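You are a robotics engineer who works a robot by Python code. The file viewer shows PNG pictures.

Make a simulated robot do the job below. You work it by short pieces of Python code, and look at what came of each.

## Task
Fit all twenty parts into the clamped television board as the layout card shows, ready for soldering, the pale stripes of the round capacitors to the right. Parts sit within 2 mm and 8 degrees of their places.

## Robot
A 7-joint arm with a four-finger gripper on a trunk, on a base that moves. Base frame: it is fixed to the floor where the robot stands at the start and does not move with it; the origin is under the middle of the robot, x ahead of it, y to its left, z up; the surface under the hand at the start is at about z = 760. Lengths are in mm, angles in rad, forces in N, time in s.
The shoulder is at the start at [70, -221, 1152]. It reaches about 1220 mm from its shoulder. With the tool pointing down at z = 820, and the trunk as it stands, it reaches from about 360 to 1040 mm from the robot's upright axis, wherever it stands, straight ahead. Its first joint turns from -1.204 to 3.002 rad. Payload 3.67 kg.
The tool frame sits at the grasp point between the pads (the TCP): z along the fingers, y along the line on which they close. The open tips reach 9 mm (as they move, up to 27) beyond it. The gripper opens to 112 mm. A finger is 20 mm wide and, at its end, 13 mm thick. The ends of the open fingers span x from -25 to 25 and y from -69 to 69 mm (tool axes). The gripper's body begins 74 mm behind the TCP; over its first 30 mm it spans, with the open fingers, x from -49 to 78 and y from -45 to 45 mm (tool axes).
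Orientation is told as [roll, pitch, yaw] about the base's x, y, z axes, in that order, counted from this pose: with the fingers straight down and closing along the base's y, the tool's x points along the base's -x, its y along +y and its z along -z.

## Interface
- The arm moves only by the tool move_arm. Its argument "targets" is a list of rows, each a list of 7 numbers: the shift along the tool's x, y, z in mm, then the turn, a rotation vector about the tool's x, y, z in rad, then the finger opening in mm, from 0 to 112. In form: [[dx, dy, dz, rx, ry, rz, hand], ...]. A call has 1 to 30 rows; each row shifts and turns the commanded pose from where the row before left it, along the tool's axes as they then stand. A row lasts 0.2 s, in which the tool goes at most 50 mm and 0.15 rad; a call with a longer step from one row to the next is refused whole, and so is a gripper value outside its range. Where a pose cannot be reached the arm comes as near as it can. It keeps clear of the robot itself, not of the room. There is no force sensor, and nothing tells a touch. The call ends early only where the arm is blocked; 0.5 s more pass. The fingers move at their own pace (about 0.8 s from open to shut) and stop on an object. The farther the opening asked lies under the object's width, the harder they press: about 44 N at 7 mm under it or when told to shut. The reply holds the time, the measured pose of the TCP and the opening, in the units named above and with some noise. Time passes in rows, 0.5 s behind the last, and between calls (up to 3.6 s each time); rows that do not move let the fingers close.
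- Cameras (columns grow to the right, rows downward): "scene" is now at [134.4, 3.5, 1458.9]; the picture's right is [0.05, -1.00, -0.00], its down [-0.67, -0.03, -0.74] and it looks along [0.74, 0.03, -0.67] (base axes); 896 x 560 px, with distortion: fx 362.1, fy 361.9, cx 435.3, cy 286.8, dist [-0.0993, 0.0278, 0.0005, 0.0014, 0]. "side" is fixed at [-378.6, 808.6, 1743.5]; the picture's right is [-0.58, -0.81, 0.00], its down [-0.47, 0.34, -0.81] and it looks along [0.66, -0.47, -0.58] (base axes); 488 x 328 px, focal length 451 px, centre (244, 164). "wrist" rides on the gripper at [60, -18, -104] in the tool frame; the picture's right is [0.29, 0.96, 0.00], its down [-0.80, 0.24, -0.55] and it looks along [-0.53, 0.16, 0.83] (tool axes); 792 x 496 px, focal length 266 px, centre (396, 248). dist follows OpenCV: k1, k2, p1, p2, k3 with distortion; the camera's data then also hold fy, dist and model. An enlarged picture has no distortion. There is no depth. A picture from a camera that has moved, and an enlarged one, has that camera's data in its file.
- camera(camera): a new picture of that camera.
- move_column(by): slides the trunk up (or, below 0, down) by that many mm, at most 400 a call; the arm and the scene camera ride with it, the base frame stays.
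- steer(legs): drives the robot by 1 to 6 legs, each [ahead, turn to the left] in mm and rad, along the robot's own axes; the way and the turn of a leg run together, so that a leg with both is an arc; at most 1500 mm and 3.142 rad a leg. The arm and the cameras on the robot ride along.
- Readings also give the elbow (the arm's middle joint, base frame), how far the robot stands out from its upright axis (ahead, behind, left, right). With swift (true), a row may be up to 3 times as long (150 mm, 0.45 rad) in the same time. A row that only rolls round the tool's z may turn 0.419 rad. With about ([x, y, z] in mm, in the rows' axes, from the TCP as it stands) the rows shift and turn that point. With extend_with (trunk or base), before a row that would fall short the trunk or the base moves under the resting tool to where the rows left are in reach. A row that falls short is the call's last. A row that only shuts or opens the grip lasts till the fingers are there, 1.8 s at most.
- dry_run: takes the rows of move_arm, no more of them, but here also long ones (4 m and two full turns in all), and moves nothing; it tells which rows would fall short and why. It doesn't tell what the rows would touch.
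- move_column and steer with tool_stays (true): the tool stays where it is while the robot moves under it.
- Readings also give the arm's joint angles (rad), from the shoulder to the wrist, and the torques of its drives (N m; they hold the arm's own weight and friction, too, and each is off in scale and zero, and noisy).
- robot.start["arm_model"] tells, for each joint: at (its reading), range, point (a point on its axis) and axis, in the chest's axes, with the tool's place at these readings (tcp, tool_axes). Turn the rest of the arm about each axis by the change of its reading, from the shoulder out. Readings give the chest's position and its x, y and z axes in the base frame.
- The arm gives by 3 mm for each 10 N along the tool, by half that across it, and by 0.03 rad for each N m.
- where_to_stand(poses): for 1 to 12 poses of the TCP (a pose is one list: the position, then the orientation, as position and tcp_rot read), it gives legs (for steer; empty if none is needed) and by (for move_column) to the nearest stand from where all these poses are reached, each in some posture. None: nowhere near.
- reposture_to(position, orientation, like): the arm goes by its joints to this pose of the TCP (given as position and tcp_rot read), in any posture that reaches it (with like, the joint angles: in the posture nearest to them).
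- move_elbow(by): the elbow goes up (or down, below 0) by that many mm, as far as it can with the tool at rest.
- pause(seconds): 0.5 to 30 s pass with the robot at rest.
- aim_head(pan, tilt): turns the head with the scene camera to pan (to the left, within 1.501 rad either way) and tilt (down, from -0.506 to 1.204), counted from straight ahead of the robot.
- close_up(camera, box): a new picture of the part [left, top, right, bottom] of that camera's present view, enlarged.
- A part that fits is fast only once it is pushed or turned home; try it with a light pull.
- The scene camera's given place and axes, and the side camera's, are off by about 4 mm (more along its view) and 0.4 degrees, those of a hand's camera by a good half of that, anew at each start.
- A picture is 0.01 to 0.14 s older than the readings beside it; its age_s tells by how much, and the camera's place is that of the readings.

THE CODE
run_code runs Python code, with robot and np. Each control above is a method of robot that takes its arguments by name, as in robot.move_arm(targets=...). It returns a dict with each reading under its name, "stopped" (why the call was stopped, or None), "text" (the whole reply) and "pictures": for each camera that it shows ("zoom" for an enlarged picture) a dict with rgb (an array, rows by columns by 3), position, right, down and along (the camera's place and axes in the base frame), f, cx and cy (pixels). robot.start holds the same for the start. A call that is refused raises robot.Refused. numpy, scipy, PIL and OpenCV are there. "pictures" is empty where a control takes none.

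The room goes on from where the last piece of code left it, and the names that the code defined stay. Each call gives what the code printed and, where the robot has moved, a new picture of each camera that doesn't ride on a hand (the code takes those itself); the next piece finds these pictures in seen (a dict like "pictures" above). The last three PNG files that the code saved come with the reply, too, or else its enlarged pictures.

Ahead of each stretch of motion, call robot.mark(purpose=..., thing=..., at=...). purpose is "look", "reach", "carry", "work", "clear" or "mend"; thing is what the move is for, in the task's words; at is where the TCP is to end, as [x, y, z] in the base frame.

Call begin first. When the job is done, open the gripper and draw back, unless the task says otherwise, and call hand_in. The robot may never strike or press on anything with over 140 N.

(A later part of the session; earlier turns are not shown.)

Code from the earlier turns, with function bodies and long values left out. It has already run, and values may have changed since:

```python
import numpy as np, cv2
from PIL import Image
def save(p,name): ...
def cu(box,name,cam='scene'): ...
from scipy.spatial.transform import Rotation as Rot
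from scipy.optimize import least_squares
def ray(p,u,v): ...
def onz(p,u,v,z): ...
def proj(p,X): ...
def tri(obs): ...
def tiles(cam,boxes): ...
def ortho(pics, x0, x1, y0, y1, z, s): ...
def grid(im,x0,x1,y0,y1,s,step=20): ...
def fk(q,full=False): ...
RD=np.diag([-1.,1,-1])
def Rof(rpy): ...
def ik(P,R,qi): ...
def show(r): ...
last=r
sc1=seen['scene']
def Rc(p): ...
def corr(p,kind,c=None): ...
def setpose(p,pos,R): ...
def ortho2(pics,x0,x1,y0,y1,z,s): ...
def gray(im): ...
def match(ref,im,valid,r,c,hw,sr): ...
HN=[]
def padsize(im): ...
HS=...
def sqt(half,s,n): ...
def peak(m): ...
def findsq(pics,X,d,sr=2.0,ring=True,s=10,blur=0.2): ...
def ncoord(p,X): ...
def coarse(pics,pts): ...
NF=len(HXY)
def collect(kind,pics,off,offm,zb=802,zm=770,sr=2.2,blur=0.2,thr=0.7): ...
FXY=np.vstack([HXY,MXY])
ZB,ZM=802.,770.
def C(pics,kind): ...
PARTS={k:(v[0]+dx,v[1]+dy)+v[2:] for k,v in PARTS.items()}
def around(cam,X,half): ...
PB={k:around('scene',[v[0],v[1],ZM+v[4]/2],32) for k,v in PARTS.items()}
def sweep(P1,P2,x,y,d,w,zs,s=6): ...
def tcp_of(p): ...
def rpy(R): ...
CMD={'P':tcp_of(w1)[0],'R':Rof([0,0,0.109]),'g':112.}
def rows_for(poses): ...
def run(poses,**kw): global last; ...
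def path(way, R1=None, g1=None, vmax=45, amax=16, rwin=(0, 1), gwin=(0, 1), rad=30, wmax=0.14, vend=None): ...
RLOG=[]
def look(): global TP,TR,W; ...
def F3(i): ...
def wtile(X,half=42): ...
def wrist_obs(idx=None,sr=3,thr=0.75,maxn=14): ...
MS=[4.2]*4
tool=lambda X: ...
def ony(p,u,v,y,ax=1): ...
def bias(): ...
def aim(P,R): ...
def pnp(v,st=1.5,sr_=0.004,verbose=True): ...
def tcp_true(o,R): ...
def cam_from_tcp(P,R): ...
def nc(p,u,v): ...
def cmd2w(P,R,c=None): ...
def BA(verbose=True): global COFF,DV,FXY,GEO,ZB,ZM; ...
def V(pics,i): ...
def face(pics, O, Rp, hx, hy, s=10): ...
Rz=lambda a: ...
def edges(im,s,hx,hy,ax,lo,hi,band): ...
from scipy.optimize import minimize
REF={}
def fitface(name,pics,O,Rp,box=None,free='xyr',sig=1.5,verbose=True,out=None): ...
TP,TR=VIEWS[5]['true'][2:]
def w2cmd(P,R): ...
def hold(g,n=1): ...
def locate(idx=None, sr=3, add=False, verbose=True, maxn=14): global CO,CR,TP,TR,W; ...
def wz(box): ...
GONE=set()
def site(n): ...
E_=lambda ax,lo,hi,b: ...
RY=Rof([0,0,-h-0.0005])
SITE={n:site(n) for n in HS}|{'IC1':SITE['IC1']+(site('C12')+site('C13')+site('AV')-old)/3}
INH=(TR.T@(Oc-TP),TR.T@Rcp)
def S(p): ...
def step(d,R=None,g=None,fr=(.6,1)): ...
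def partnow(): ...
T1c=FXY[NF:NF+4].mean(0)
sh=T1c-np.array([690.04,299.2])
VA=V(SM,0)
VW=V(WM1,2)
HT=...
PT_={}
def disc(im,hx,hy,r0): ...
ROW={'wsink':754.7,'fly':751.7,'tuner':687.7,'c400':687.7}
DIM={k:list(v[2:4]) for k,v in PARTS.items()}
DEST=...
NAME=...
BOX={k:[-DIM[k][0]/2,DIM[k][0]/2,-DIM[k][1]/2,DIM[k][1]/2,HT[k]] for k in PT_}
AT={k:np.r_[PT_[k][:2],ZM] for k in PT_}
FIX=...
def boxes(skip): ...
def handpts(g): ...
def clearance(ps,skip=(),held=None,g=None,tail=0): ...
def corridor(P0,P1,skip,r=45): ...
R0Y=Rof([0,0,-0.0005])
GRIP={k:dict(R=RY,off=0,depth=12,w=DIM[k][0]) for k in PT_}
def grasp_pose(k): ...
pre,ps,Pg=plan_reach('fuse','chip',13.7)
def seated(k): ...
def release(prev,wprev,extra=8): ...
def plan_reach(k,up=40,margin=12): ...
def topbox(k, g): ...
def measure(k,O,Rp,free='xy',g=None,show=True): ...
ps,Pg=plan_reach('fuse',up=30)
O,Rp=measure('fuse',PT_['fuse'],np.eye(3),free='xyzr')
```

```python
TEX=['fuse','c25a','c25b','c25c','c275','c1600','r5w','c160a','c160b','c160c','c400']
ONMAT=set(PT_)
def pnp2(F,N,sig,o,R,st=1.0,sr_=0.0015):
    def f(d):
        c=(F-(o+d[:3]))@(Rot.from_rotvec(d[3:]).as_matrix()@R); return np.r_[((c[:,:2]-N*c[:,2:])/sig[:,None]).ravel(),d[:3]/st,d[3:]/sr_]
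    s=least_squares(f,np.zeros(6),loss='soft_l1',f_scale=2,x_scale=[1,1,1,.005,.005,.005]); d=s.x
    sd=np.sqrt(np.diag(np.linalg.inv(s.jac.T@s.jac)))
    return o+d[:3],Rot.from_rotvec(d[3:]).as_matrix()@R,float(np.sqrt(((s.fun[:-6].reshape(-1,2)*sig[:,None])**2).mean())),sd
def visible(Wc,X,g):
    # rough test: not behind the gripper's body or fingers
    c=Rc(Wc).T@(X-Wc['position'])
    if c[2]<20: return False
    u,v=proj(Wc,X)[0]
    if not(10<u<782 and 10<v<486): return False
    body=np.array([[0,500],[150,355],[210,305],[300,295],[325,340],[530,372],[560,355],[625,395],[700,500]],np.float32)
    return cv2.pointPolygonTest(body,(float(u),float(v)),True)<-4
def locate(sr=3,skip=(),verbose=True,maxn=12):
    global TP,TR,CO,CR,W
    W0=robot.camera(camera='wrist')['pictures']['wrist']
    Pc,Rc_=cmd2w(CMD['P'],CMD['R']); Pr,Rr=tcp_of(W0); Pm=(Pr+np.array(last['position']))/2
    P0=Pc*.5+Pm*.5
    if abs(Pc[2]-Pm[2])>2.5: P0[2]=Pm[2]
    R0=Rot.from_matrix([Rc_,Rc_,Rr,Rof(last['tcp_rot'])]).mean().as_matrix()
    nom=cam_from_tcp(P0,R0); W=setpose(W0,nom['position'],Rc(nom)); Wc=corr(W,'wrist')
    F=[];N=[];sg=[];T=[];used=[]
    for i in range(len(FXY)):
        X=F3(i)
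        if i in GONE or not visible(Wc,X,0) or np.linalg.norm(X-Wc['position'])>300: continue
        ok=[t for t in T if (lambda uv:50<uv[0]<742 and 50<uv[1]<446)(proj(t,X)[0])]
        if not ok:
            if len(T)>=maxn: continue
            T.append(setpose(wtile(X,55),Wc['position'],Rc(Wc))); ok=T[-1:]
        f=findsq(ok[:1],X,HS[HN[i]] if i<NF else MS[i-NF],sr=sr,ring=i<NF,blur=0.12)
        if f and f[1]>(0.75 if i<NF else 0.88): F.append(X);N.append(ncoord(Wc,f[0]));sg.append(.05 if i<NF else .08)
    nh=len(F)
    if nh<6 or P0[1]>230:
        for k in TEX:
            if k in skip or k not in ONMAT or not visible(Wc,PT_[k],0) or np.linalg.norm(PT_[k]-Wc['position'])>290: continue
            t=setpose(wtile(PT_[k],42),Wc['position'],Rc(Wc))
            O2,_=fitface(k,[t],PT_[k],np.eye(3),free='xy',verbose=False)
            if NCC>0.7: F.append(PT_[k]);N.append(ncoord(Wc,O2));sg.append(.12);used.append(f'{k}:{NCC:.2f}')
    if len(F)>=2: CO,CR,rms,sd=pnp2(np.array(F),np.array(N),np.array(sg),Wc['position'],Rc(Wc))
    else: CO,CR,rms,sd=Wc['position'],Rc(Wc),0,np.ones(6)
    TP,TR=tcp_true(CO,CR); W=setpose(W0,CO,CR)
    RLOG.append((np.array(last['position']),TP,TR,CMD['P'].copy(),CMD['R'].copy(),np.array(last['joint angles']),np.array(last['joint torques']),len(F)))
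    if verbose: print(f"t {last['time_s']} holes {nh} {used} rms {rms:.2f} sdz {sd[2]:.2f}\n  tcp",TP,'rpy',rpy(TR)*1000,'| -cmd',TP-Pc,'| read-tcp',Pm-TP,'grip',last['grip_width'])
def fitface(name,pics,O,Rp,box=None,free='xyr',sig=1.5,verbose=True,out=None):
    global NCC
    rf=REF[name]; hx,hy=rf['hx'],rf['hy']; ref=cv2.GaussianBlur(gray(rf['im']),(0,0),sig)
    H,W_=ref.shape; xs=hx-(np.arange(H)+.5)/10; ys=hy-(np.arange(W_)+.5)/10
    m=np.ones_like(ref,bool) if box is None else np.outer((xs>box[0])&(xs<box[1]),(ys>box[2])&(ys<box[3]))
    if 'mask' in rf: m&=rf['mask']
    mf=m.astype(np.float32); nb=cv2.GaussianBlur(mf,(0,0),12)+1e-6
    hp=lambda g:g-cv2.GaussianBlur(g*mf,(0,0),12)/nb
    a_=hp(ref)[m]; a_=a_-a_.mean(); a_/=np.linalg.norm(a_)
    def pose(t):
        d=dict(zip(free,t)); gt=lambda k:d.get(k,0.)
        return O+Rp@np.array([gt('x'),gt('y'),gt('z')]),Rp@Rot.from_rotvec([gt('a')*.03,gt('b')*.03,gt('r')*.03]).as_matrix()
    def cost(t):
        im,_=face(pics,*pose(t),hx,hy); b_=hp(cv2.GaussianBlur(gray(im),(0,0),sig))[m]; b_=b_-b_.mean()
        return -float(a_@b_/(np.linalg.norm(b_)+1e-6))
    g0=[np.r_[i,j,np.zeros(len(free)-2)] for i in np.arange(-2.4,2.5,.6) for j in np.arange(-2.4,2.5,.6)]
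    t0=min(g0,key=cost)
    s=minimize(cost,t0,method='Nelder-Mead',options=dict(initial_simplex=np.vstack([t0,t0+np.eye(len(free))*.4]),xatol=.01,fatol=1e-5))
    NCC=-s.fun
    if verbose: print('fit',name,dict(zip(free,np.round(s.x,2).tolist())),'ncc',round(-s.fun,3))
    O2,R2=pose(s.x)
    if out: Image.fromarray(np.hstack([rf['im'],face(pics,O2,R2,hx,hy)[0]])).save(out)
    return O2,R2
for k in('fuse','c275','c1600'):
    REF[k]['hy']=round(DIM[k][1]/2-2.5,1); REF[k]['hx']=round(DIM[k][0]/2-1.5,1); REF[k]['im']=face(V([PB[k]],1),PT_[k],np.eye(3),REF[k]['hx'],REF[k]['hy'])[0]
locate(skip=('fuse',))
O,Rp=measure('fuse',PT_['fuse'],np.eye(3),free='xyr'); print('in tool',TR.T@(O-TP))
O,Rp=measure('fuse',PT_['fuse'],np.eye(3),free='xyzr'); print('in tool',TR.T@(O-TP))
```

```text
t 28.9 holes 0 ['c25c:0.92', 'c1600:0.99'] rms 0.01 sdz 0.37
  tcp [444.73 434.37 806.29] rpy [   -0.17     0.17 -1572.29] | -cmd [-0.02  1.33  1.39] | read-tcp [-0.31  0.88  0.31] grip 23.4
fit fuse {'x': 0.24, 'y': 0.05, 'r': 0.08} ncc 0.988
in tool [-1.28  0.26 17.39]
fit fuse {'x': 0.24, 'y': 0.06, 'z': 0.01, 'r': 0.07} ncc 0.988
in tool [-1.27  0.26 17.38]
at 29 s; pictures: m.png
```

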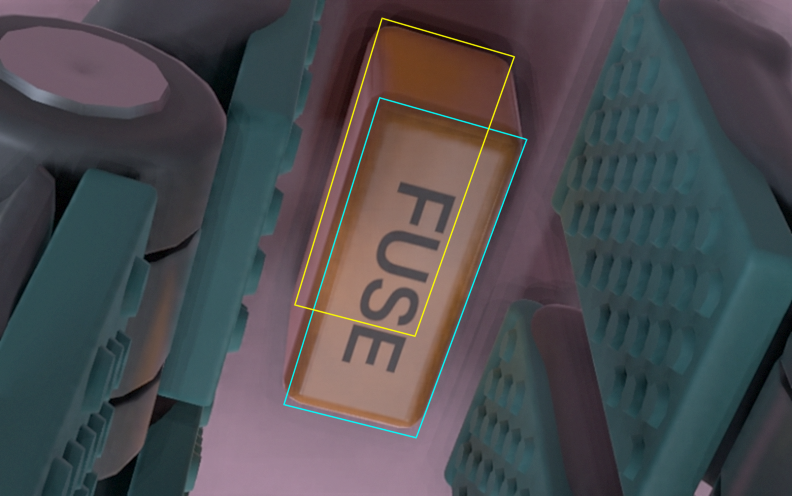

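```python
FLAT=lambda k:DIM[k][0]!=DIM[k][1]
def set_inhand(k,O,Rp):
    global INH
    p=TR.T@(O-TP); R=TR.T@Rp; Rn=GRIP[k]['R'].T   # nominal attitude in the tool
    rv=Rot.from_matrix(R@Rn.T).as_rotvec(); rv[0]=0
    if FLAT(k): rv[2]=0
    INH=(p,Rot.from_rotvec(rv).as_matrix()@Rn)
def close_on(k,O,Rp,corr_=True):
    global INH
    e=TR.T@(O-TP); G=GRIP[k]; d=np.array([0,e[1]+.08,0]) if abs(e[1]+.08)>0.6 else np.zeros(3)
    dz=e[2]-(27-G['depth']); d[2]=dz if abs(dz)>1.6 else 0
    dx=e[0]-G['off']; d[0]=dx if abs(dx)>2 else 0
    if not d.any(): ps=hold(max(G['w']-8,0))
    else: P=CMD['P']+TR@d; ps=[(P,CMD['R'],CMD['g']),(P,CMD['R'],max(G['w']-8,0))]
    run(ps); locate(skip=(k,))
    O2=O+TR@np.array([0,-.08-(TR.T@(O-TP))[1],0])
    O2,R2=measure(k,O2,Rp,free='xyr'); print('  in tool',TR.T@(O2-TP),'yaw',round(rpy(R2@RD)[2]*1000,1))
    set_inhand(k,O2,R2); ONMAT.discard(k); AT.pop(k,None)
def heldpts(k):
    b=BOX[k]; P=np.array([(x,y,z) for x in b[:2] for y in np.linspace(b[2],b[3],4) for z in(0,-HT[k]/2,-HT[k]-7)],float)
    return P@INH[1].T+INH[0]
def foot(k):
    O,R=partnow(); return O-R[:,2]*(HT[k]+4)
def place_pose(k,gap):
    R=Rz(-0.0005)@INH[1].T
    return SITE[DEST[k]]+[0,0,HT[k]+gap]-R@INH[0],R
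BIAS=np.array([0.3,0.8,0.4])
def carry(k,gap=11):
    Pt,Rt=place_pose(k,gap); P1,R1=w2cmd(Pt,Rt); P1=P1-BIAS; P=CMD['P']; low=INH[0][2]+HT[k]+7
    zt=max(corridor(P,P1,(k,))+low+14,P[2]+42,P1[2]+30)
    ps=path([np.r_[P[:2],zt],np.r_[P1[:2],zt],P1],R1,rad=26,rwin=(.15,.8),amax=12)
    cl=clearance(ps,skip=(k,),held=heldpts(k),g=last['grip_width']); print('carry',len(ps),'rows; clearance',cl)
    assert min(cl.values())>2.5
    robot.mark(purpose='carry',thing=NAME[k],at=(Pt-[0,0,gap]).tolist())
    run(ps); locate()
def check(k,free='xyr'):
    O,Rp=measure(k,*partnow(),free=free,g=last['grip_width']); set_inhand(k,O,Rp)
    e=foot(k)-SITE[DEST[k]]; print('  in tool',INH[0],'| pins off',e[:2],'foot height',round(e[2]+4,2),'part rpy',rpy(partnow()[1]@RD)*1000); return e
close_on('fuse',O,Rp); carry('fuse'); e=check('fuse'); save(W,'w.png')
```

```text
t 29.4 holes 0 ['c25c:0.92', 'c1600:0.99'] rms 0.01 sdz 0.37
  tcp [444.92 434.22 806.2 ] rpy [   -0.22     0.18 -1572.29] | -cmd [0.17 1.17 1.3 ] | read-tcp [-0.4   0.95  0.35] grip 13.1
fit fuse {'x': 0.13, 'y': 0.06, 'r': -0.07} ncc 0.913
  in tool [-1.06  0.05 17.29] yaw 0.0
carry 17 rows; clearance {'mat': 9.3, 'clampR': 18.5, 'board': 18.8, 'clampL': 27.4}
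t 33.4 holes 19 [] rms 0.02 sdz 0.09
  tcp [447.27 -62.39 845.01] rpy [    0.18     0.64 -1575.65] | -cmd [-0.9   0.21  0.43] | read-tcp [-0.43  0.29 -0.32] grip 13.1
fit fuse {'x': 0.01, 'y': -0.03, 'r': -0.03} ncc 0.907
  in tool [-1.09  0.05 17.29] | pins off [-1.19 -0.6 ] foot height 11.03 part rpy [ 0.46 -0.18 -4.36]
at 33 s; pictures: scene, side, m.png, w.png
```

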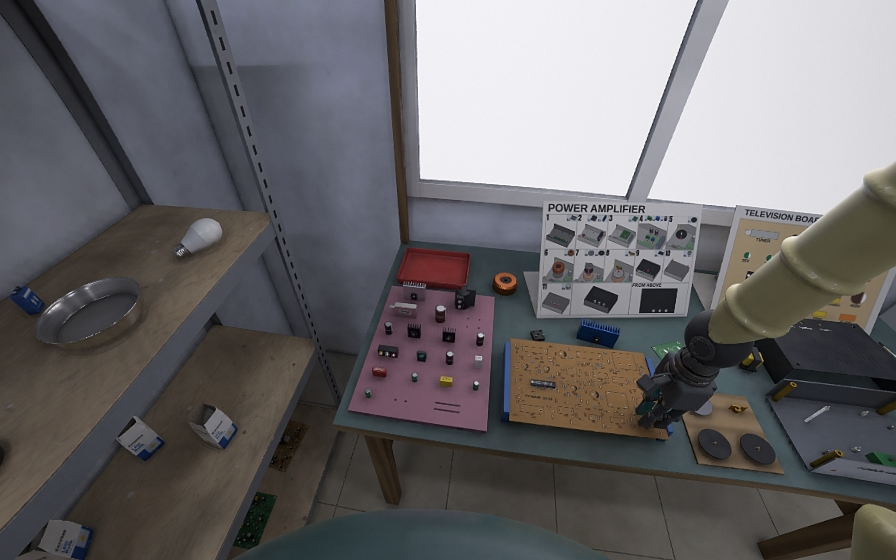

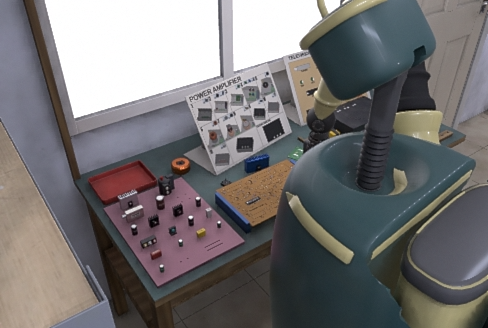

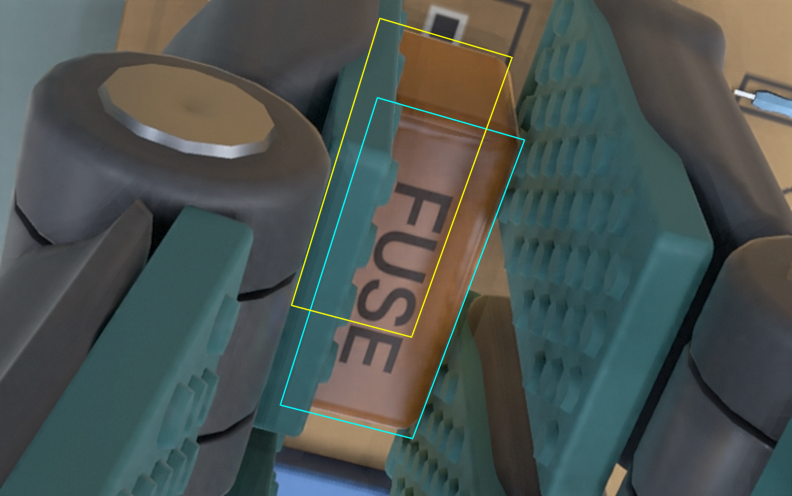

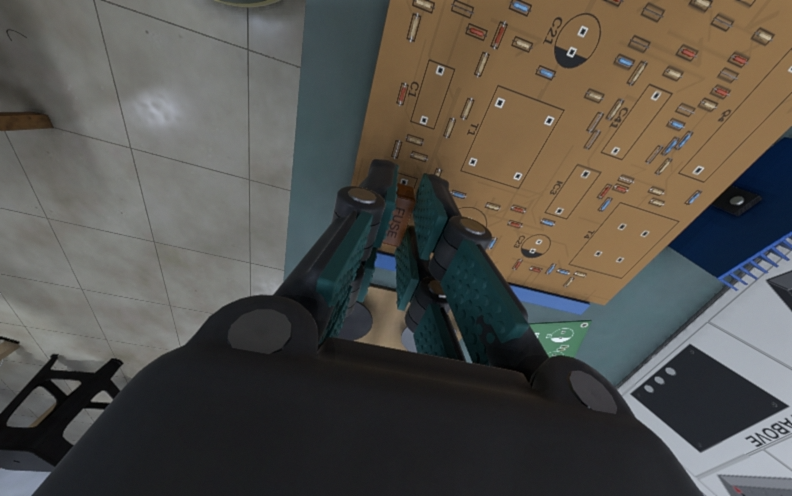

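```python
def scz(X,half=16):
    u,v=proj(S(sc1),X)[0]; return S(tiles('scene',[[u-half*1.6,v-half,u+half*1.6,v+half]])[0])
def mat_holes(k,verbose=True):
    global FXY
    dn=DEST[k]; idx=[i for i,n in enumerate(HN) if n==dn]; c=np.r_[PT_[k][:2],ZM]; t=scz(c,20); res=[]
    ref=findsq([scz(F3(NF+3),20)],F3(NF+3),4.2,ring=False); s0=(ref[0]-F3(NF+3)) if ref and ref[1]>.85 else np.zeros(3)
    for i in idx:
        X=c+(F3(i)-SITE[dn]); sz=HS[dn]+1.15; f=findsq([t],X,sz,sr=2.5,ring=False)
        if f and f[1]>0.85:
            res.append(f[0]-s0-X); FXY=np.vstack([FXY,(f[0]-s0)[:2]]); MS.append(sz)
    if verbose: print('  mat holes vs assumed',[r[:2].round(2).tolist() for r in res],'scene shift',s0[:2])
    return res
mat_holes('fuse')
t=scz(foot('fuse')+[0,0,6],14); im=t['rgb'].copy()
for i in [i for i,n in enumerate(HN) if n=='F1']:
    O,R=partnow(); q=F3(i)-SITE['F1']; uv=proj(t,np.array([q+[0,0,-HT['fuse']],q+[0,0,-HT['fuse']-6]])@R.T+O)
    for u_ in uv: cv2.circle(im,tuple(np.int32(u_)),3,(0,255,255),1)
Image.fromarray(im).save('f2.png')
```

```text
mat holes vs assumed [[-0.23, -0.07], [-0.24, -0.18]] scene shift [0.   0.39]
at 33 s; pictures: f2.png
```

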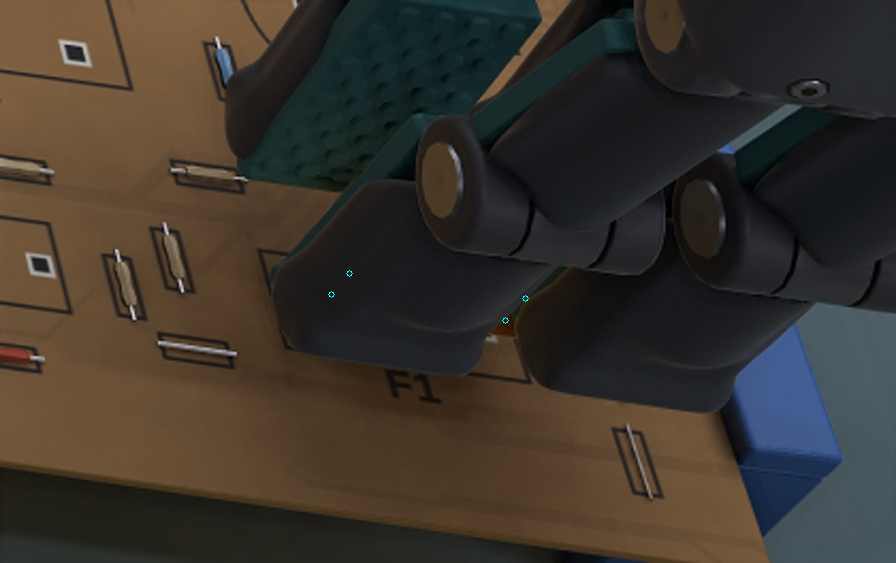

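```python
def align(k,e,height=8.3,tol=0.33,tries=3):
    for it in range(tries):
        yaw_=rpy(partnow()[1]@RD)[2]+0.0005
        if np.abs(e[:2]).max()<tol and abs(yaw_)*DIM[k][1]/2<0.2: break
        d=np.r_[-e[:2]*(1 if it==0 else .9),min(height-(e[2]+4),0) if it==0 else -0.3]
        R=CMD['R']
        if abs(yaw_)*DIM[k][1]/2>0.1:
            R=Rz(-yaw_)@R; lever=foot(k)-TP; d=d-(Rz(-yaw_)@lever-lever)
        run(step(d,R=R,fr=(1,) if np.linalg.norm(d)<2 else (.6,1))); locate(); e=check(k)
    return e
def push(k,e,over=6.0):
    robot.mark(purpose='work',thing=NAME[k]+' (push home)',at=(TP-[0,0,e[2]+4]).tolist())
    run(step(np.r_[-e[:2]*.6,-(e[2]+4+over)],fr=(.25,.55,.85,1))); locate(); e=check(k); print('  torques',last['joint torques']); return e
e=align('fuse',e)
```

```text
t 34.1 holes 19 [] rms 0.02 sdz 0.09
  tcp [448.9  -61.48 842.28] rpy [   -0.06     0.3  -1575.45] | -cmd [-0.46  0.52  0.43] | read-tcp [0.29 0.45 0.17] grip 13.1
fit fuse {'x': 0.0, 'y': -0.0, 'r': -0.03} ncc 0.911
  in tool [-1.09  0.06 17.29] | pins off [0.44 0.29] foot height 8.3 part rpy [ 0.12  0.06 -4.16]
t 34.7 holes 19 [] rms 0.02 sdz 0.09
  tcp [448.9  -61.86 842.1 ] rpy [    0.19     0.56 -1575.43] | -cmd [-0.07  0.4   0.56] | read-tcp [0.36 0.35 0.09] grip 13.1
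fit fuse {'x': 0.0, 'y': -0.0, 'r': -0.05} ncc 0.911
  in tool [-1.09  0.06 17.29] | pins off [ 0.44 -0.08] foot height 8.12 part rpy [ 0.38 -0.19 -4.13]
t 34.9 holes 19 [] rms 0.02 sdz 0.09
  tcp [448.95 -62.03 842.08] rpy [    0.18     0.75 -1575.8 ] | -cmd [0.38 0.16 0.84] | read-tcp [0.3  0.52 0.21] grip 13.1
fit fuse {'x': -0.0, 'y': 0.0, 'r': -0.04} ncc 0.911
  in tool [-1.09  0.06 17.29] | pins off [ 0.49 -0.24] foot height 8.1 part rpy [ 0.56 -0.18 -4.5 ]
at 35 s; pictures: scene, side, m.png
```

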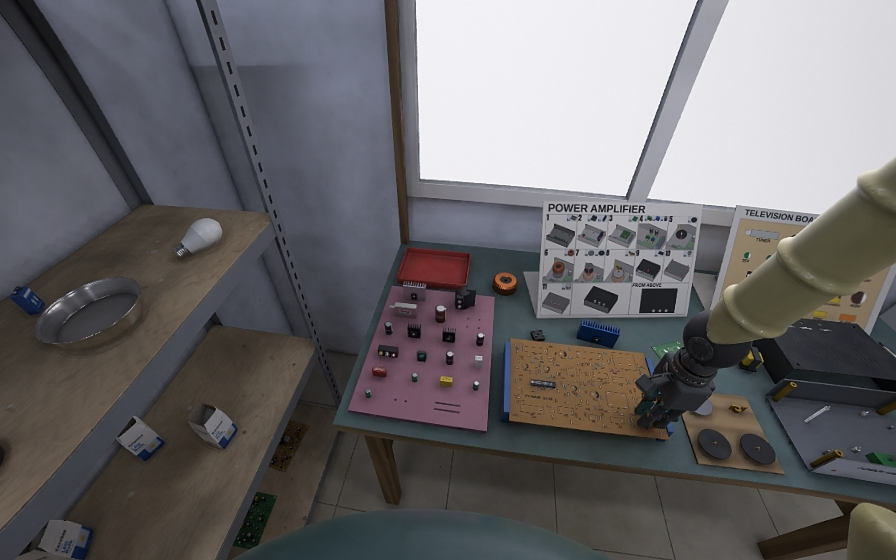

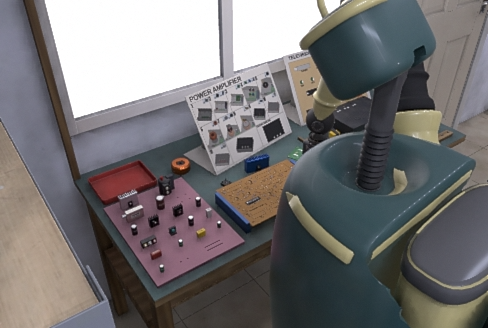

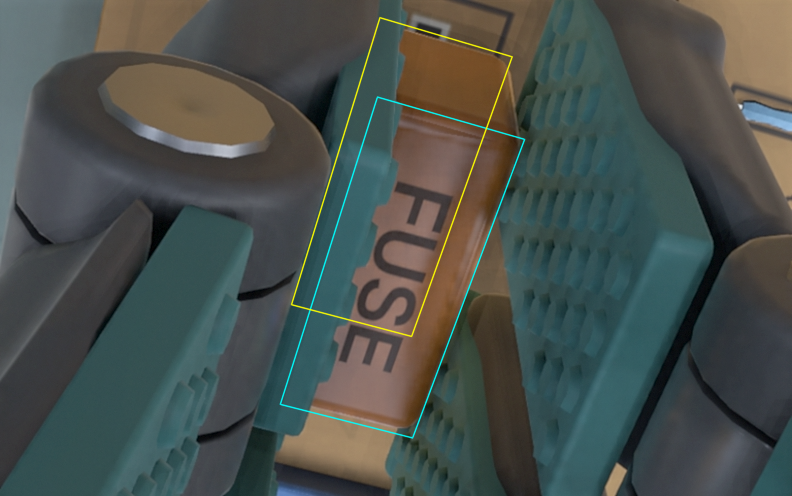

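```python
def push(k,e,over=6.0,lat=None):
    lat=-e[:2]*.5 if lat is None else np.array(lat)
    robot.mark(purpose='work',thing=NAME[k]+' (push home)',at=(TP-[0,0,e[2]+4]).tolist())
    P=CMD['P'].copy(); D=e[2]+4+over
    run([(P+np.r_[lat,-D*f],CMD['R'],CMD['g']) for f in(.17,.45,.8,1)]); locate(); e=check(k); print('  torques',last['joint torques']); return e
e=push('fuse',e,lat=(.15,0))
```

```text
t 35.9 holes 18 [] rms 0.01 sdz 0.08
  tcp [448.44 -61.65 834.32] rpy [    2.09    -0.26 -1574.15] | -cmd [-0.28  0.55  7.17] | read-tcp [-0.16 -0.16 -0.15] grip 13.1
fit fuse {'x': 0.02, 'y': -0.01, 'r': -0.05} ncc 0.92
  in tool [-1.1   0.08 17.29] | pins off [0.08 0.09] foot height 0.34 part rpy [-0.44 -2.09 -2.86]
  torques [21.35, -7.91, 1.53, -4.92, 0.21, -0.09, -0.19]
at 36 s; pictures: scene, side, m.png
```

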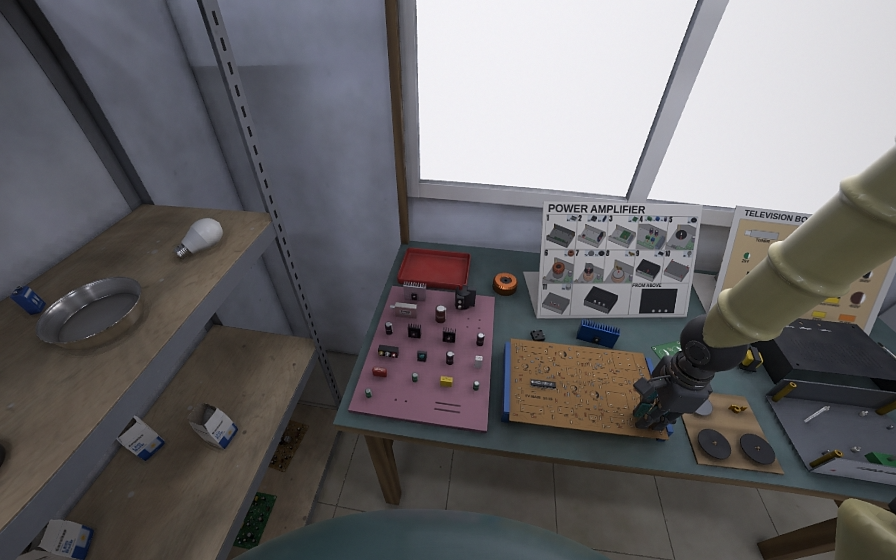

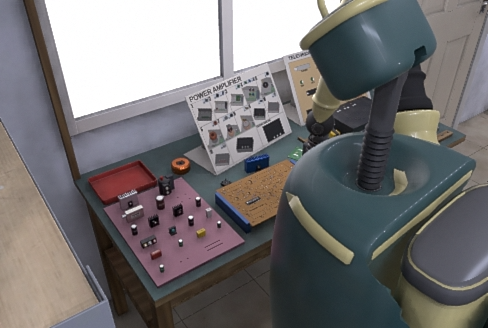

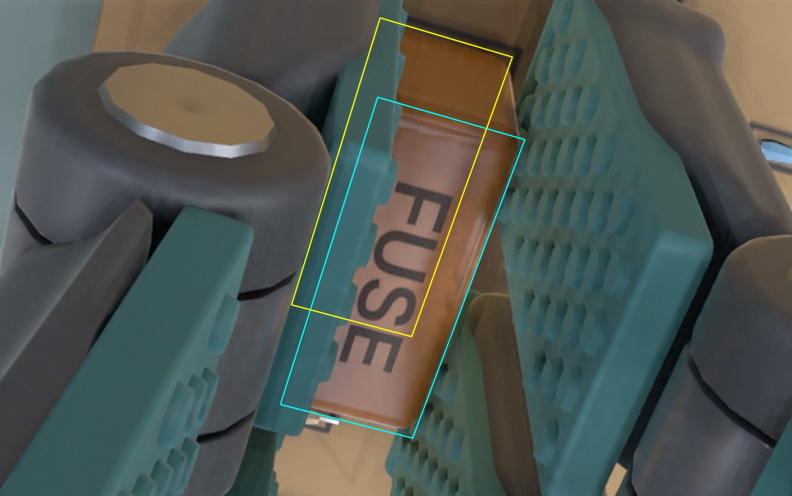

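```python
def reach(k,up=40,margin=12):
    ps,Pg=plan_reach(k,up,margin); sk=[k]+[n for n in AT if np.linalg.norm(AT[n][:2]-TP[:2])<21]
    cl=clearance(ps,skip=sk); print('reach',len(ps),'rows; clearance',cl); assert min(cl.values())>2.5
    t=robot.dry_run(targets=rows_for(ps))['text']; assert t.startswith('every row'),t
    robot.mark(purpose='reach',thing=NAME[k],at=Pg.tolist())
    run(ps); locate(skip=(k,)); O,Rp=measure(k,PT_[k],np.eye(3),free='xyr'); print('  in tool',TR.T@(O-TP),'joints',last['joint angles']); return O,Rp
def plan_reach(k,up=40,margin=12):
    Pg,Rg=grasp_pose(k); P1,R1=w2cmd(Pg,Rg); P1=P1-BIASM; P=CMD['P']
    zt=max(corridor(P,P1,())+27+18,P[2]+up,P1[2]+45)
    return path([np.r_[P[:2],zt],np.r_[P1[:2],zt],P1],R1,GRIP[k]['w']+margin,rad=26,rwin=(.15,.8),gwin=(.2,.7),amax=13),Pg
BIASM=np.array([0,1.0,1.0]); BIAS=np.array([-0.3,0.6,0.4])
release('fuse',13.1); seated('fuse')
O,Rp=reach('c25a'); Image.open('m.png').save('m0.png')
close_on('c25a',O,Rp)
```

```text
reach 16 rows; clearance {'mat': 7.6, 'board': 10.8, 'clampR': 14.6, 'c275': 16.9}
t 40.5 holes 3 ['c275:0.99', 'c400:0.93'] rms 0.08 sdz 0.19
  tcp [499.8  397.33 806.21] rpy [    0.1      2.09 -1572.74] | -cmd [0.06 0.79 0.66] | read-tcp [0.55 0.09 0.25] grip 24.4
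fit c25a {'x': -0.14, 'y': -0.25, 'r': -0.03} ncc 0.875
  in tool [15.43 -0.22 14.69] joints [2.328, -0.222, 0.438, 2.049, -0.572, -0.319, 2.69]
t 41.0 holes 3 ['c275:0.90', 'c400:0.93'] rms 0.07 sdz 0.19
  tcp [499.3  397.21 806.06] rpy [    0.19     1.97 -1572.7 ] | -cmd [-0.44  0.67  0.51] | read-tcp [0.56 0.1  0.3 ] grip 13.4
fit c25a {'x': 0.27, 'y': -0.02, 'r': 0.04} ncc 0.782
  in tool [15.53  0.19 14.54] yaw 0.3
at 41 s; pictures: scene, side, m0.png, m.png
```

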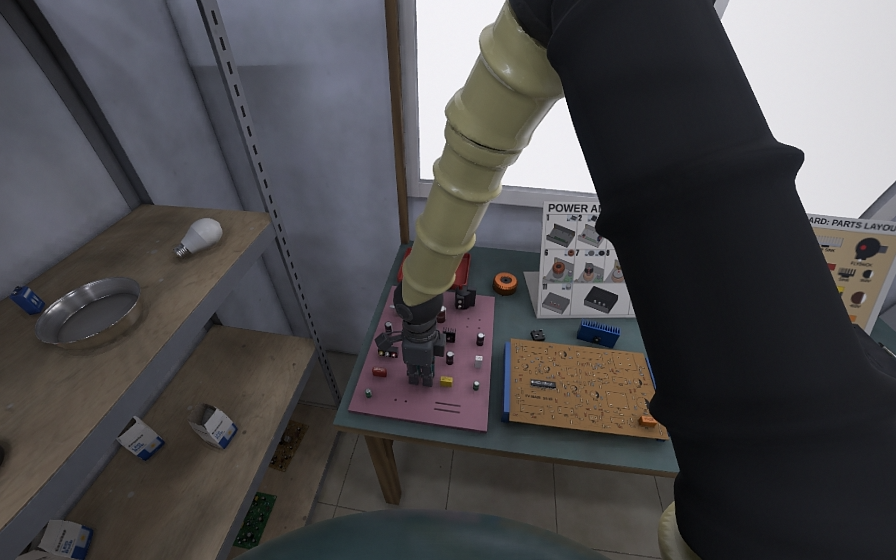

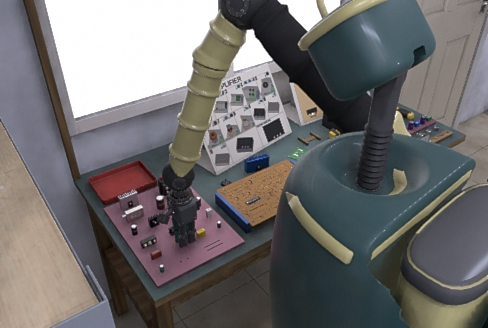

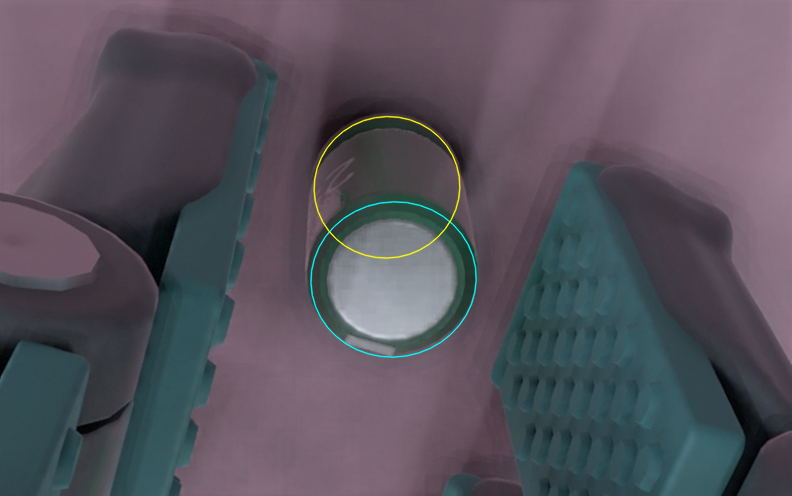

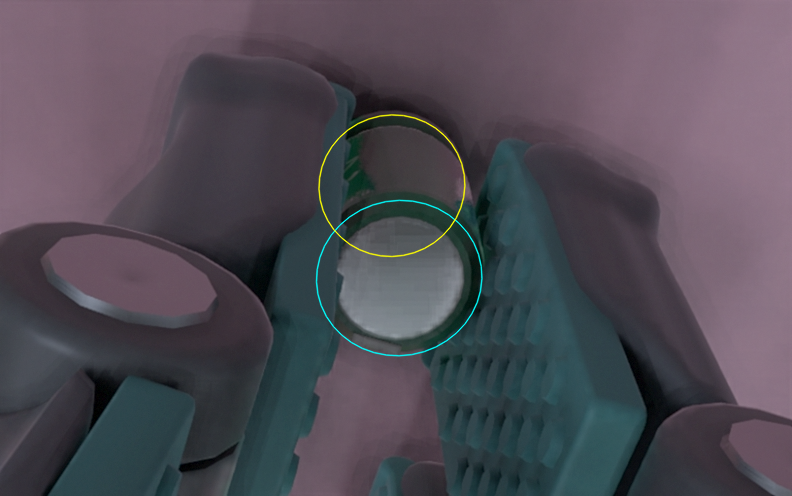

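```python
def discfit(k,pics,O,Rp,r0):
    hx=round(r0+3,1); out=None
    for it in range(2):
        im,_=face(pics,O,Rp,hx,hx); g=cv2.GaussianBlur(im[...,2].astype(np.float32)+im[...,0],(0,0),1); c=np.array([hx*10-.5]*2); P=[]
        for a_ in np.arange(0.75,2*np.pi-.75,.07):
            if abs(a_-np.pi/2)<.6: continue
            u=np.array([np.cos(a_),np.sin(a_)]); rr=np.arange(r0*10-9,r0*10+9,.25)
            pr=cv2.remap(g,(c[1]+rr*u[1]).astype(np.float32)[None],(c[0]+rr*u[0]).astype(np.float32)[None],cv2.INTER_CUBIC)[0]
            P.append(c+u*rr[2+np.argmin(pr[4:]-pr[:-4])])
        P=np.array(P); s=least_squares(lambda t:np.linalg.norm(P-t[:2],axis=1)-t[2],[*c,r0*10],loss='cauchy',f_scale=.5)
        O=O+Rp@np.array([(c[0]-s.x[0])/10,(c[1]-s.x[1])/10,0])
    return O,s.x[2]/10,float(np.median(np.abs(s.fun)))/10
RDISC={k:(4.95 if k.startswith('c25') else 6.87 if k.startswith('c160') else 10.25) for k in PT_ if DIM[k][0]==DIM[k][1]}
def overlay(k,z,O2,R2,name='m.png'):
    im=(255*(z['rgb']/255.)**.75).astype(np.uint8); d,w=DIM[k]
    if d==w: loops=[[(r_*np.cos(a_),r_*np.sin(a_),zz) for a_ in np.linspace(0,2*np.pi,41)] for zz,r_ in((0,RDISC[k]),(-HT[k]+.5,d/2))]+[[(0,0,0),(0,-d/2,0)]]
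    else: loops=[[(a_*d/2,b_*w/2,zz) for a_,b_ in[(1,1),(1,-1),(-1,-1),(-1,1),(1,1)]] for zz in(0,-HT[k]+.5)]
    for L,col in zip(loops,[(0,255,255),(255,255,0),(255,0,0)]):
        uv=proj(z,np.array(L)@R2.T+O2)-.5; cv2.polylines(im,[(uv*16).astype(np.int32)],False,col,1,cv2.LINE_AA,4)
    Image.fromarray(im).save(name)
def measure(k,O,Rp,free='xy',g=None,show=True):
    global ZT
    u,v=proj(W,O)[0]; ZT=z=wz([u-64,v-45,u+64,v+35])
    O2,R2=fitface(k,[z],O,Rp,box=topbox(k,last['grip_width'] if g is None else g),free=free)
    if k in RDISC:
        O3,r_,m=discfit(k,[z],O2,R2,RDISC[k]); print('  disc shift',(Rp.T@(O3-O2))[:2],'r',round(r_,2),'res',round(m,3))
        if m<0.06 and abs(r_-RDISC[k])<.25: O2=O3
    if show: overlay(k,z,O2,R2)
    return O2,R2
O,Rp=measure('c25a',*partnow(),free='xyr'); set_inhand('c25a',O,Rp); print(INH[0])
carry('c25a'); e=check('c25a'); mat_holes('c25a'); overlay('c25a',ZT,*partnow())
```

```text
fit c25a {'x': -0.0, 'y': -0.0, 'r': -1.64} ncc 0.794
  disc shift [-0.06  0.08] r 4.88 res 0.019
[15.61  0.13 14.54]
carry 13 rows; clearance {'mat': 9.8, 'c275': 15.7, 'board': 18.7, 'chip': 20.0}
t 44.2 holes 16 [] rms 0.01 sdz 0.05
  tcp [556.02 111.07 846.16] rpy [   -2.03     5.35 -1528.57] | -cmd [ 0.58 -0.79  1.71] | read-tcp [0.09 1.57 0.15] grip 13.4
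fit c25a {'x': 0.03, 'y': -0.06, 'r': 1.83} ncc 0.83
  disc shift [ 0.04 -0.  ] r 4.84 res 0.02
  in tool [15.55  0.2  14.54] | pins off [ 0.93 -1.33] foot height 12.36 part rpy [ 3.4   1.99 50.11]
  mat holes vs assumed [[-0.12, -0.13], [-0.13, -0.21]] scene shift [-0.04  0.35]
at 44 s; pictures: scene, side, m.png
```

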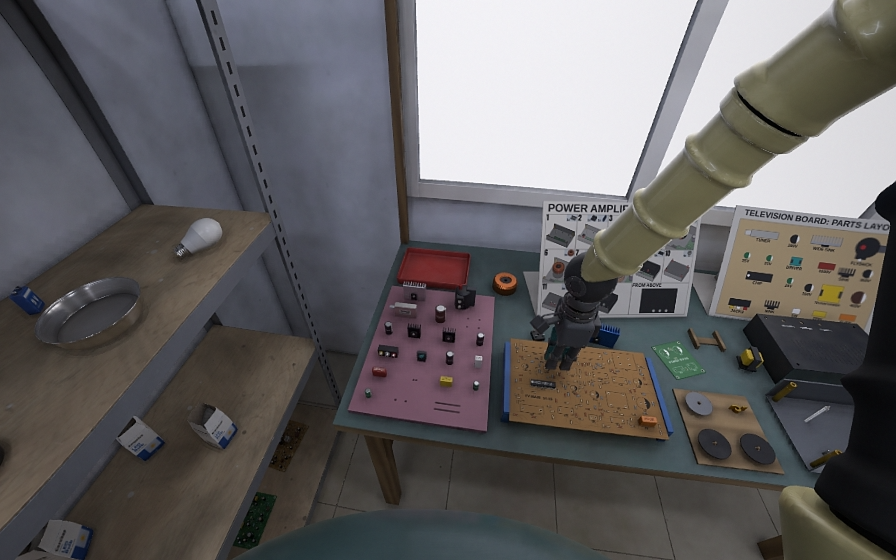

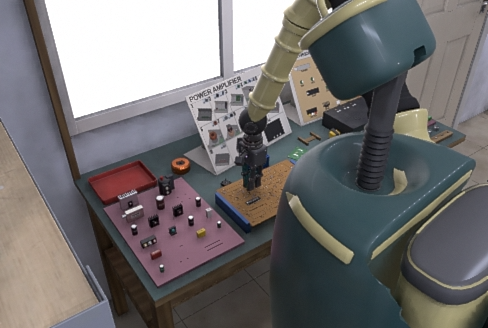

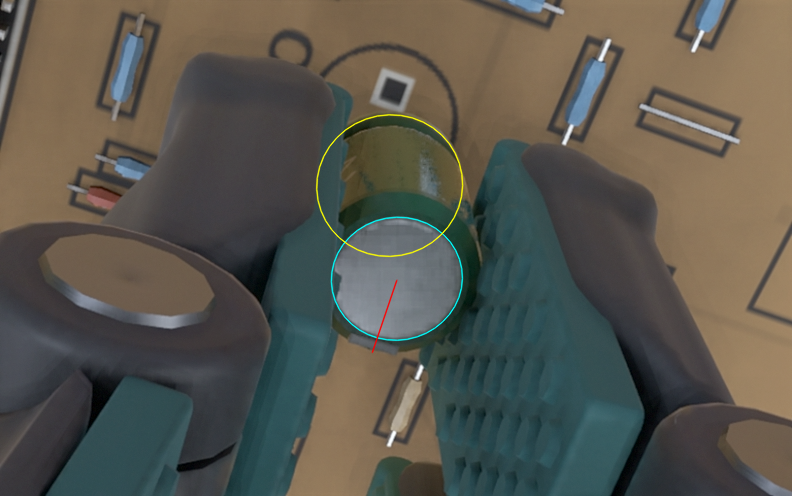

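```python
def stripe(k,pics,O,Rp):
    d=DIM[k][0]; hx=round(d/2+1,1); im,_=face(pics,O-Rp[:,2]*.25,Rp,hx,hx); g=im.min(2).astype(np.float32); c=hx*10-.5
    A=np.arange(-.7,.701,.01); rr=np.linspace(RDISC[k]+.45,RDISC[k]+.45+d*.035,4)*10
    pr=np.mean([cv2.remap(g,(c+r_*np.cos(A)).astype(np.float32)[None],(c-r_*np.sin(A)).astype(np.float32)[None],cv2.INTER_LINEAR)[0] for r_ in rr],0)
    pr=np.convolve(pr,np.ones(5)/5,'same'); dd=pr[6:]-pr[:-6]; Ac=A[3:-3]; ok=np.abs(Ac)<.6
    a0=Ac[np.argmax(np.where(ok&(Ac<0),dd,-1e9))]; a1=Ac[np.argmin(np.where(ok&(Ac>0),dd,1e9))]
    return (a0+a1)/2,(a1-a0)/2
def measure(k,O,Rp,free='xy',g=None,show=True):
    global ZT
    u,v=proj(W,O)[0]; ZT=z=wz([u-64,v-45,u+64,v+35])
    O2,R2=fitface(k,[z],O,Rp,box=topbox(k,last['grip_width'] if g is None else g),free='xy' if k in RDISC else free,verbose=k not in RDISC)
    if k in RDISC:
        O3,r_,m=discfit(k,[z],O2,R2,RDISC[k])
        if m<0.06 and abs(r_-RDISC[k])<.25: O2=O3
        else: print('  DISC FIT DOUBTFUL')
        a_,hw=stripe(k,[z],O2,R2); print('  disc moved',(Rp.T@(O2-O))[:2],'r',round(r_,2),'res',round(m,3),'ncc',round(NCC,2),'stripe',round(a_,3),'halfwidth',round(hw,2))
        if abs(a_)>0.045 and 0.22<hw<0.42: R2=R2@Rz(a_)
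    if show: overlay(k,z,O2,R2)
    return O2,R2
print([ (k,np.round(stripe(k,V([PB[k]],1),PT_[k],np.eye(3)),3)) for k in RDISC])
print([ (k,np.round(stripe(k,VW,PT_[k],np.eye(3)),3)) for k in RDISC])
e=check('c25a'); print(last['joint angles'],last['elbow'])
```

```text
[('c400', array([0.01, 0.34])), ('c160a', array([0.03, 0.36])), ('c160b', array([0.02, 0.35])), ('c160c', array([0.03, 0.35])), ('c25a', array([0.01, 0.35])), ('c25b', array([0.03, 0.36])), ('c25c', array([0.03, 0.35]))]
[('c400', array([-0.01,  0.36])), ('c160a', array([-0.01,  0.38])), ('c160b', array([-0.01,  0.37])), ('c160c', array([-0.02,  0.37])), ('c25a', array([-0.03,  0.35])), ('c25b', array([-0.04,  0.36])), ('c25c', array([-0.01,  0.36]))]
  disc moved [-0.01 -0.  ] r 4.84 res 0.018 ncc 0.83 stripe -0.015 halfwidth 0.34
  in tool [15.55  0.19 14.54] | pins off [ 0.92 -1.33] foot height 12.36 part rpy [ 3.4   1.99 50.11]
[2.423, 0.253, 0.115, 2.169, -0.808, -0.367, 2.33] [403.4, -14.3, 1504.8]
at 44 s; pictures: m.png
```

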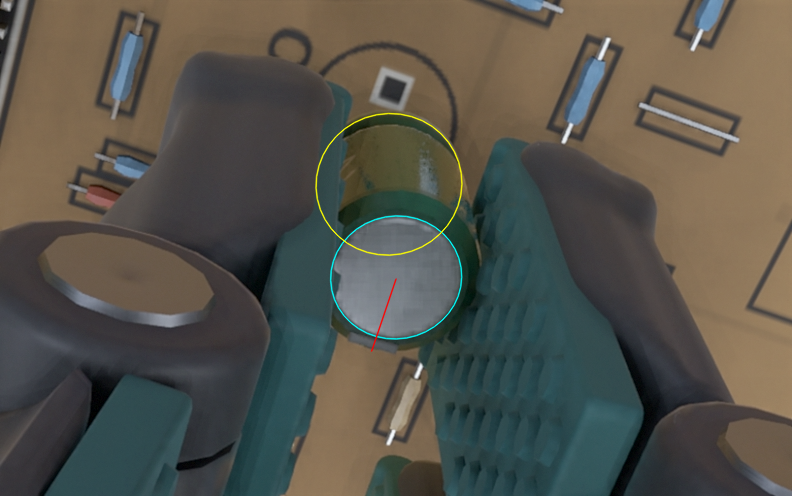

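```python
STEADY=[(SITE['IC1'][:2],np.array([.45,.62])),(SITE['F1'][:2],np.array([-.4,.53]))]
def steady(xy):
    w=np.array([1/(np.linalg.norm(xy-p)+30)**2 for p,_ in STEADY]); return (w[:,None]*np.array([s for _,s in STEADY])).sum(0)/w.sum()
def errnow(): return TP-cmd2w(CMD['P'],CMD['R'])[0]
def align(k,e,height=8.3,wp=0.7):
    yaw_=rpy(partnow()[1]@RD)[2]+0.0005; ea=errnow()
    d=np.r_[-(e[:2]+wp*(steady(SITE[DEST[k]][:2])-ea[:2])),height-(e[2]+4)+(ea[2]-.5)]
    R=CMD['R']
    if abs(yaw_)>0.008 or abs(yaw_)*DIM[k][1]/2>0.1:
        R=Rz(-yaw_)@R; lever=foot(k)-TP; d=d-(Rz(-yaw_)@lever-lever)
    P=CMD['P'].copy(); run([(P+d*[1,1,.45],R,CMD['g']),(P+d,R,CMD['g'])]); locate(); e=check(k)
    STEADY.append((SITE[DEST[k]][:2],errnow()[:2])); return e
e=align('c25a',e)
```

```text
t 45.0 holes 15 [] rms 0.01 sdz 0.05
  tcp [553.87 111.5  842.6 ] rpy [   -2.94     5.08 -1572.15] | -cmd [ 0.01 -0.69  1.01] | read-tcp [-0.29  0.34 -0.63] grip 13.4
  disc moved [-0.01  0.01] r 4.84 res 0.016 ncc 0.81 stripe -0.01 halfwidth 0.33
  in tool [15.56  0.18 14.54] | pins off [-0.58 -0.88] foot height 8.8 part rpy [3.14 2.91 6.53]
at 45 s; pictures: scene, side, m.png
```

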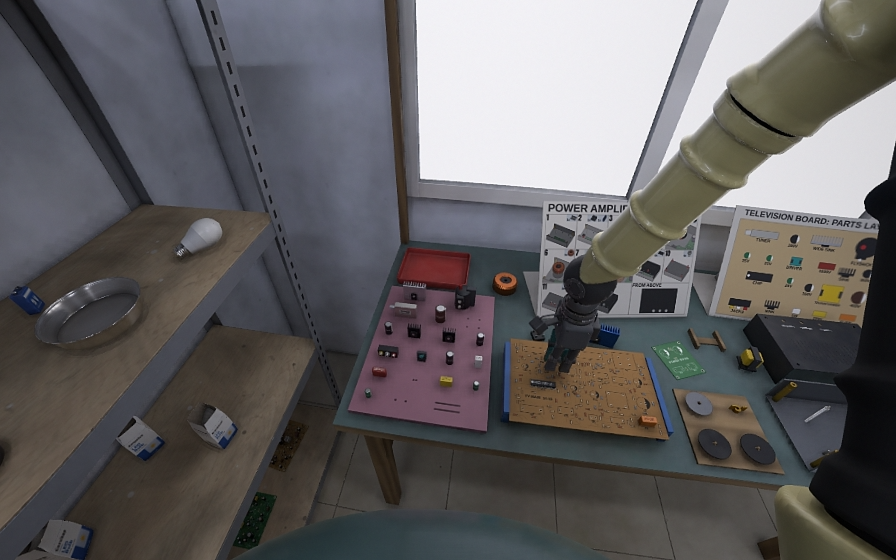

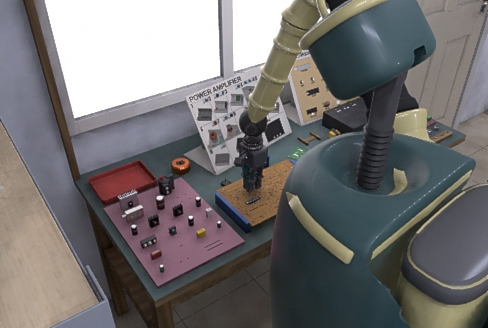

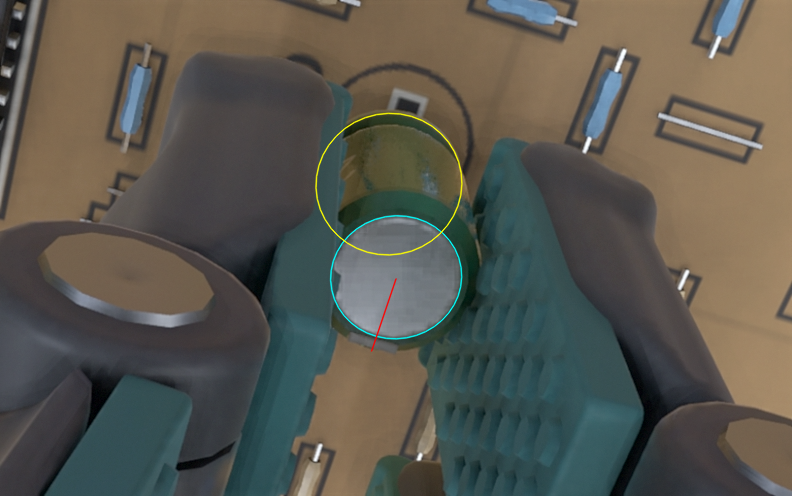

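```python
def nudge(k,e,dz=-1.3,gain=1.0):
    run(step(np.r_[-e[:2]*gain,dz],fr=(1,))); locate(); return check(k)
e=nudge('c25a',e)
```

```text
t 45.5 holes 16 [] rms 0.02 sdz 0.05
  tcp [554.12 112.54 841.21] rpy [   -2.71     5.5  -1571.94] | -cmd [-0.33 -0.54  0.92] | read-tcp [ 0.53 -0.11 -0.03] grip 13.4
  disc moved [-0.01  0.01] r 4.84 res 0.02 ncc 0.83 stripe -0.01 halfwidth 0.33
  in tool [15.57  0.17 14.54] | pins off [-0.34  0.18] foot height 7.42 part rpy [3.55 2.68 6.74]
at 46 s; pictures: scene, side, m.png
```

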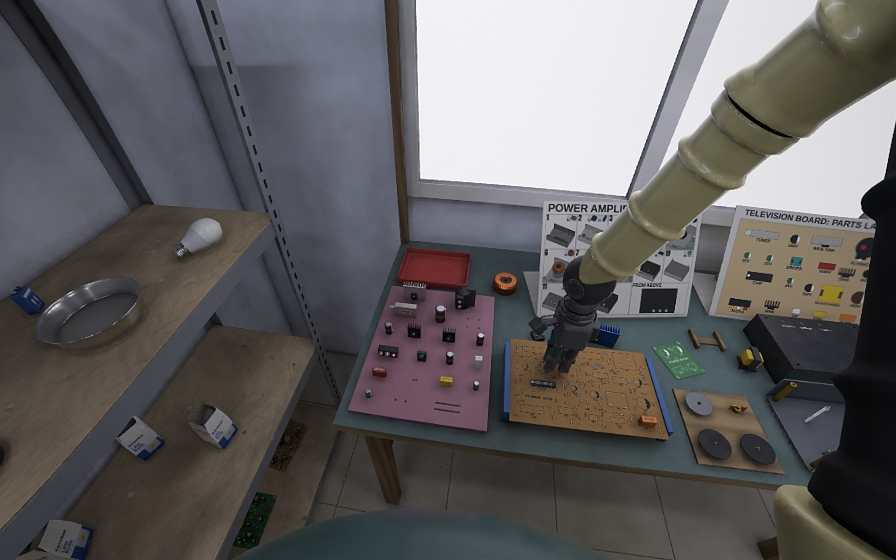

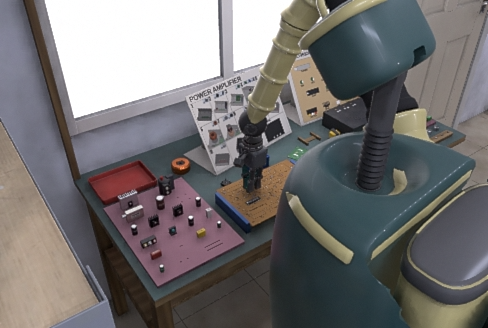

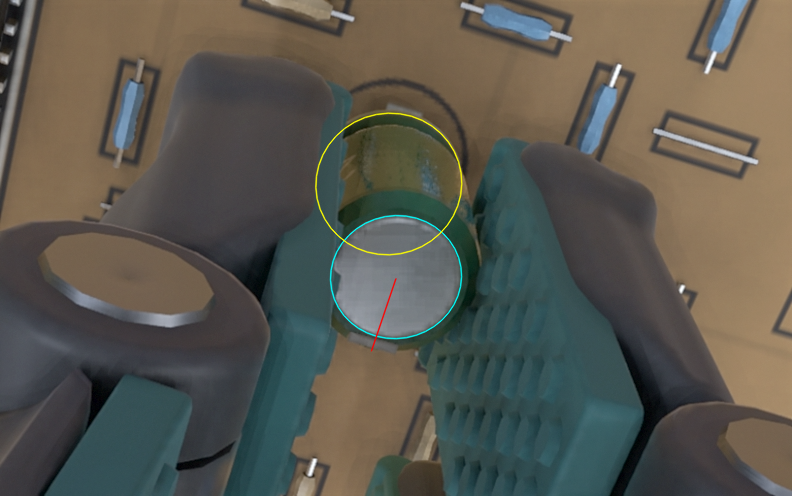

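```python
e=push('c25a',e,over=5.5)
```

```text
t 46.8 holes 14 [] rms 0.01 sdz 0.06
  tcp [554.62 112.64 833.14] rpy [    0.02     8.17 -1572.64] | -cmd [-0.   -0.34  5.77] | read-tcp [-0.31  0.79 -0.16] grip 13.4
  disc moved [ 0.02 -0.05] r 4.89 res 0.019 ncc 0.82 stripe 0.0 halfwidth 0.34
  in tool [15.52  0.19 14.54] | pins off [0.3  0.33] foot height -0.61 part rpy [ 6.2  -0.08  6.02]
  torques [30.15, -3.97, 6.34, -5.29, 0.24, 0.46, 0.09]
at 47 s; pictures: scene, side, m.png
```

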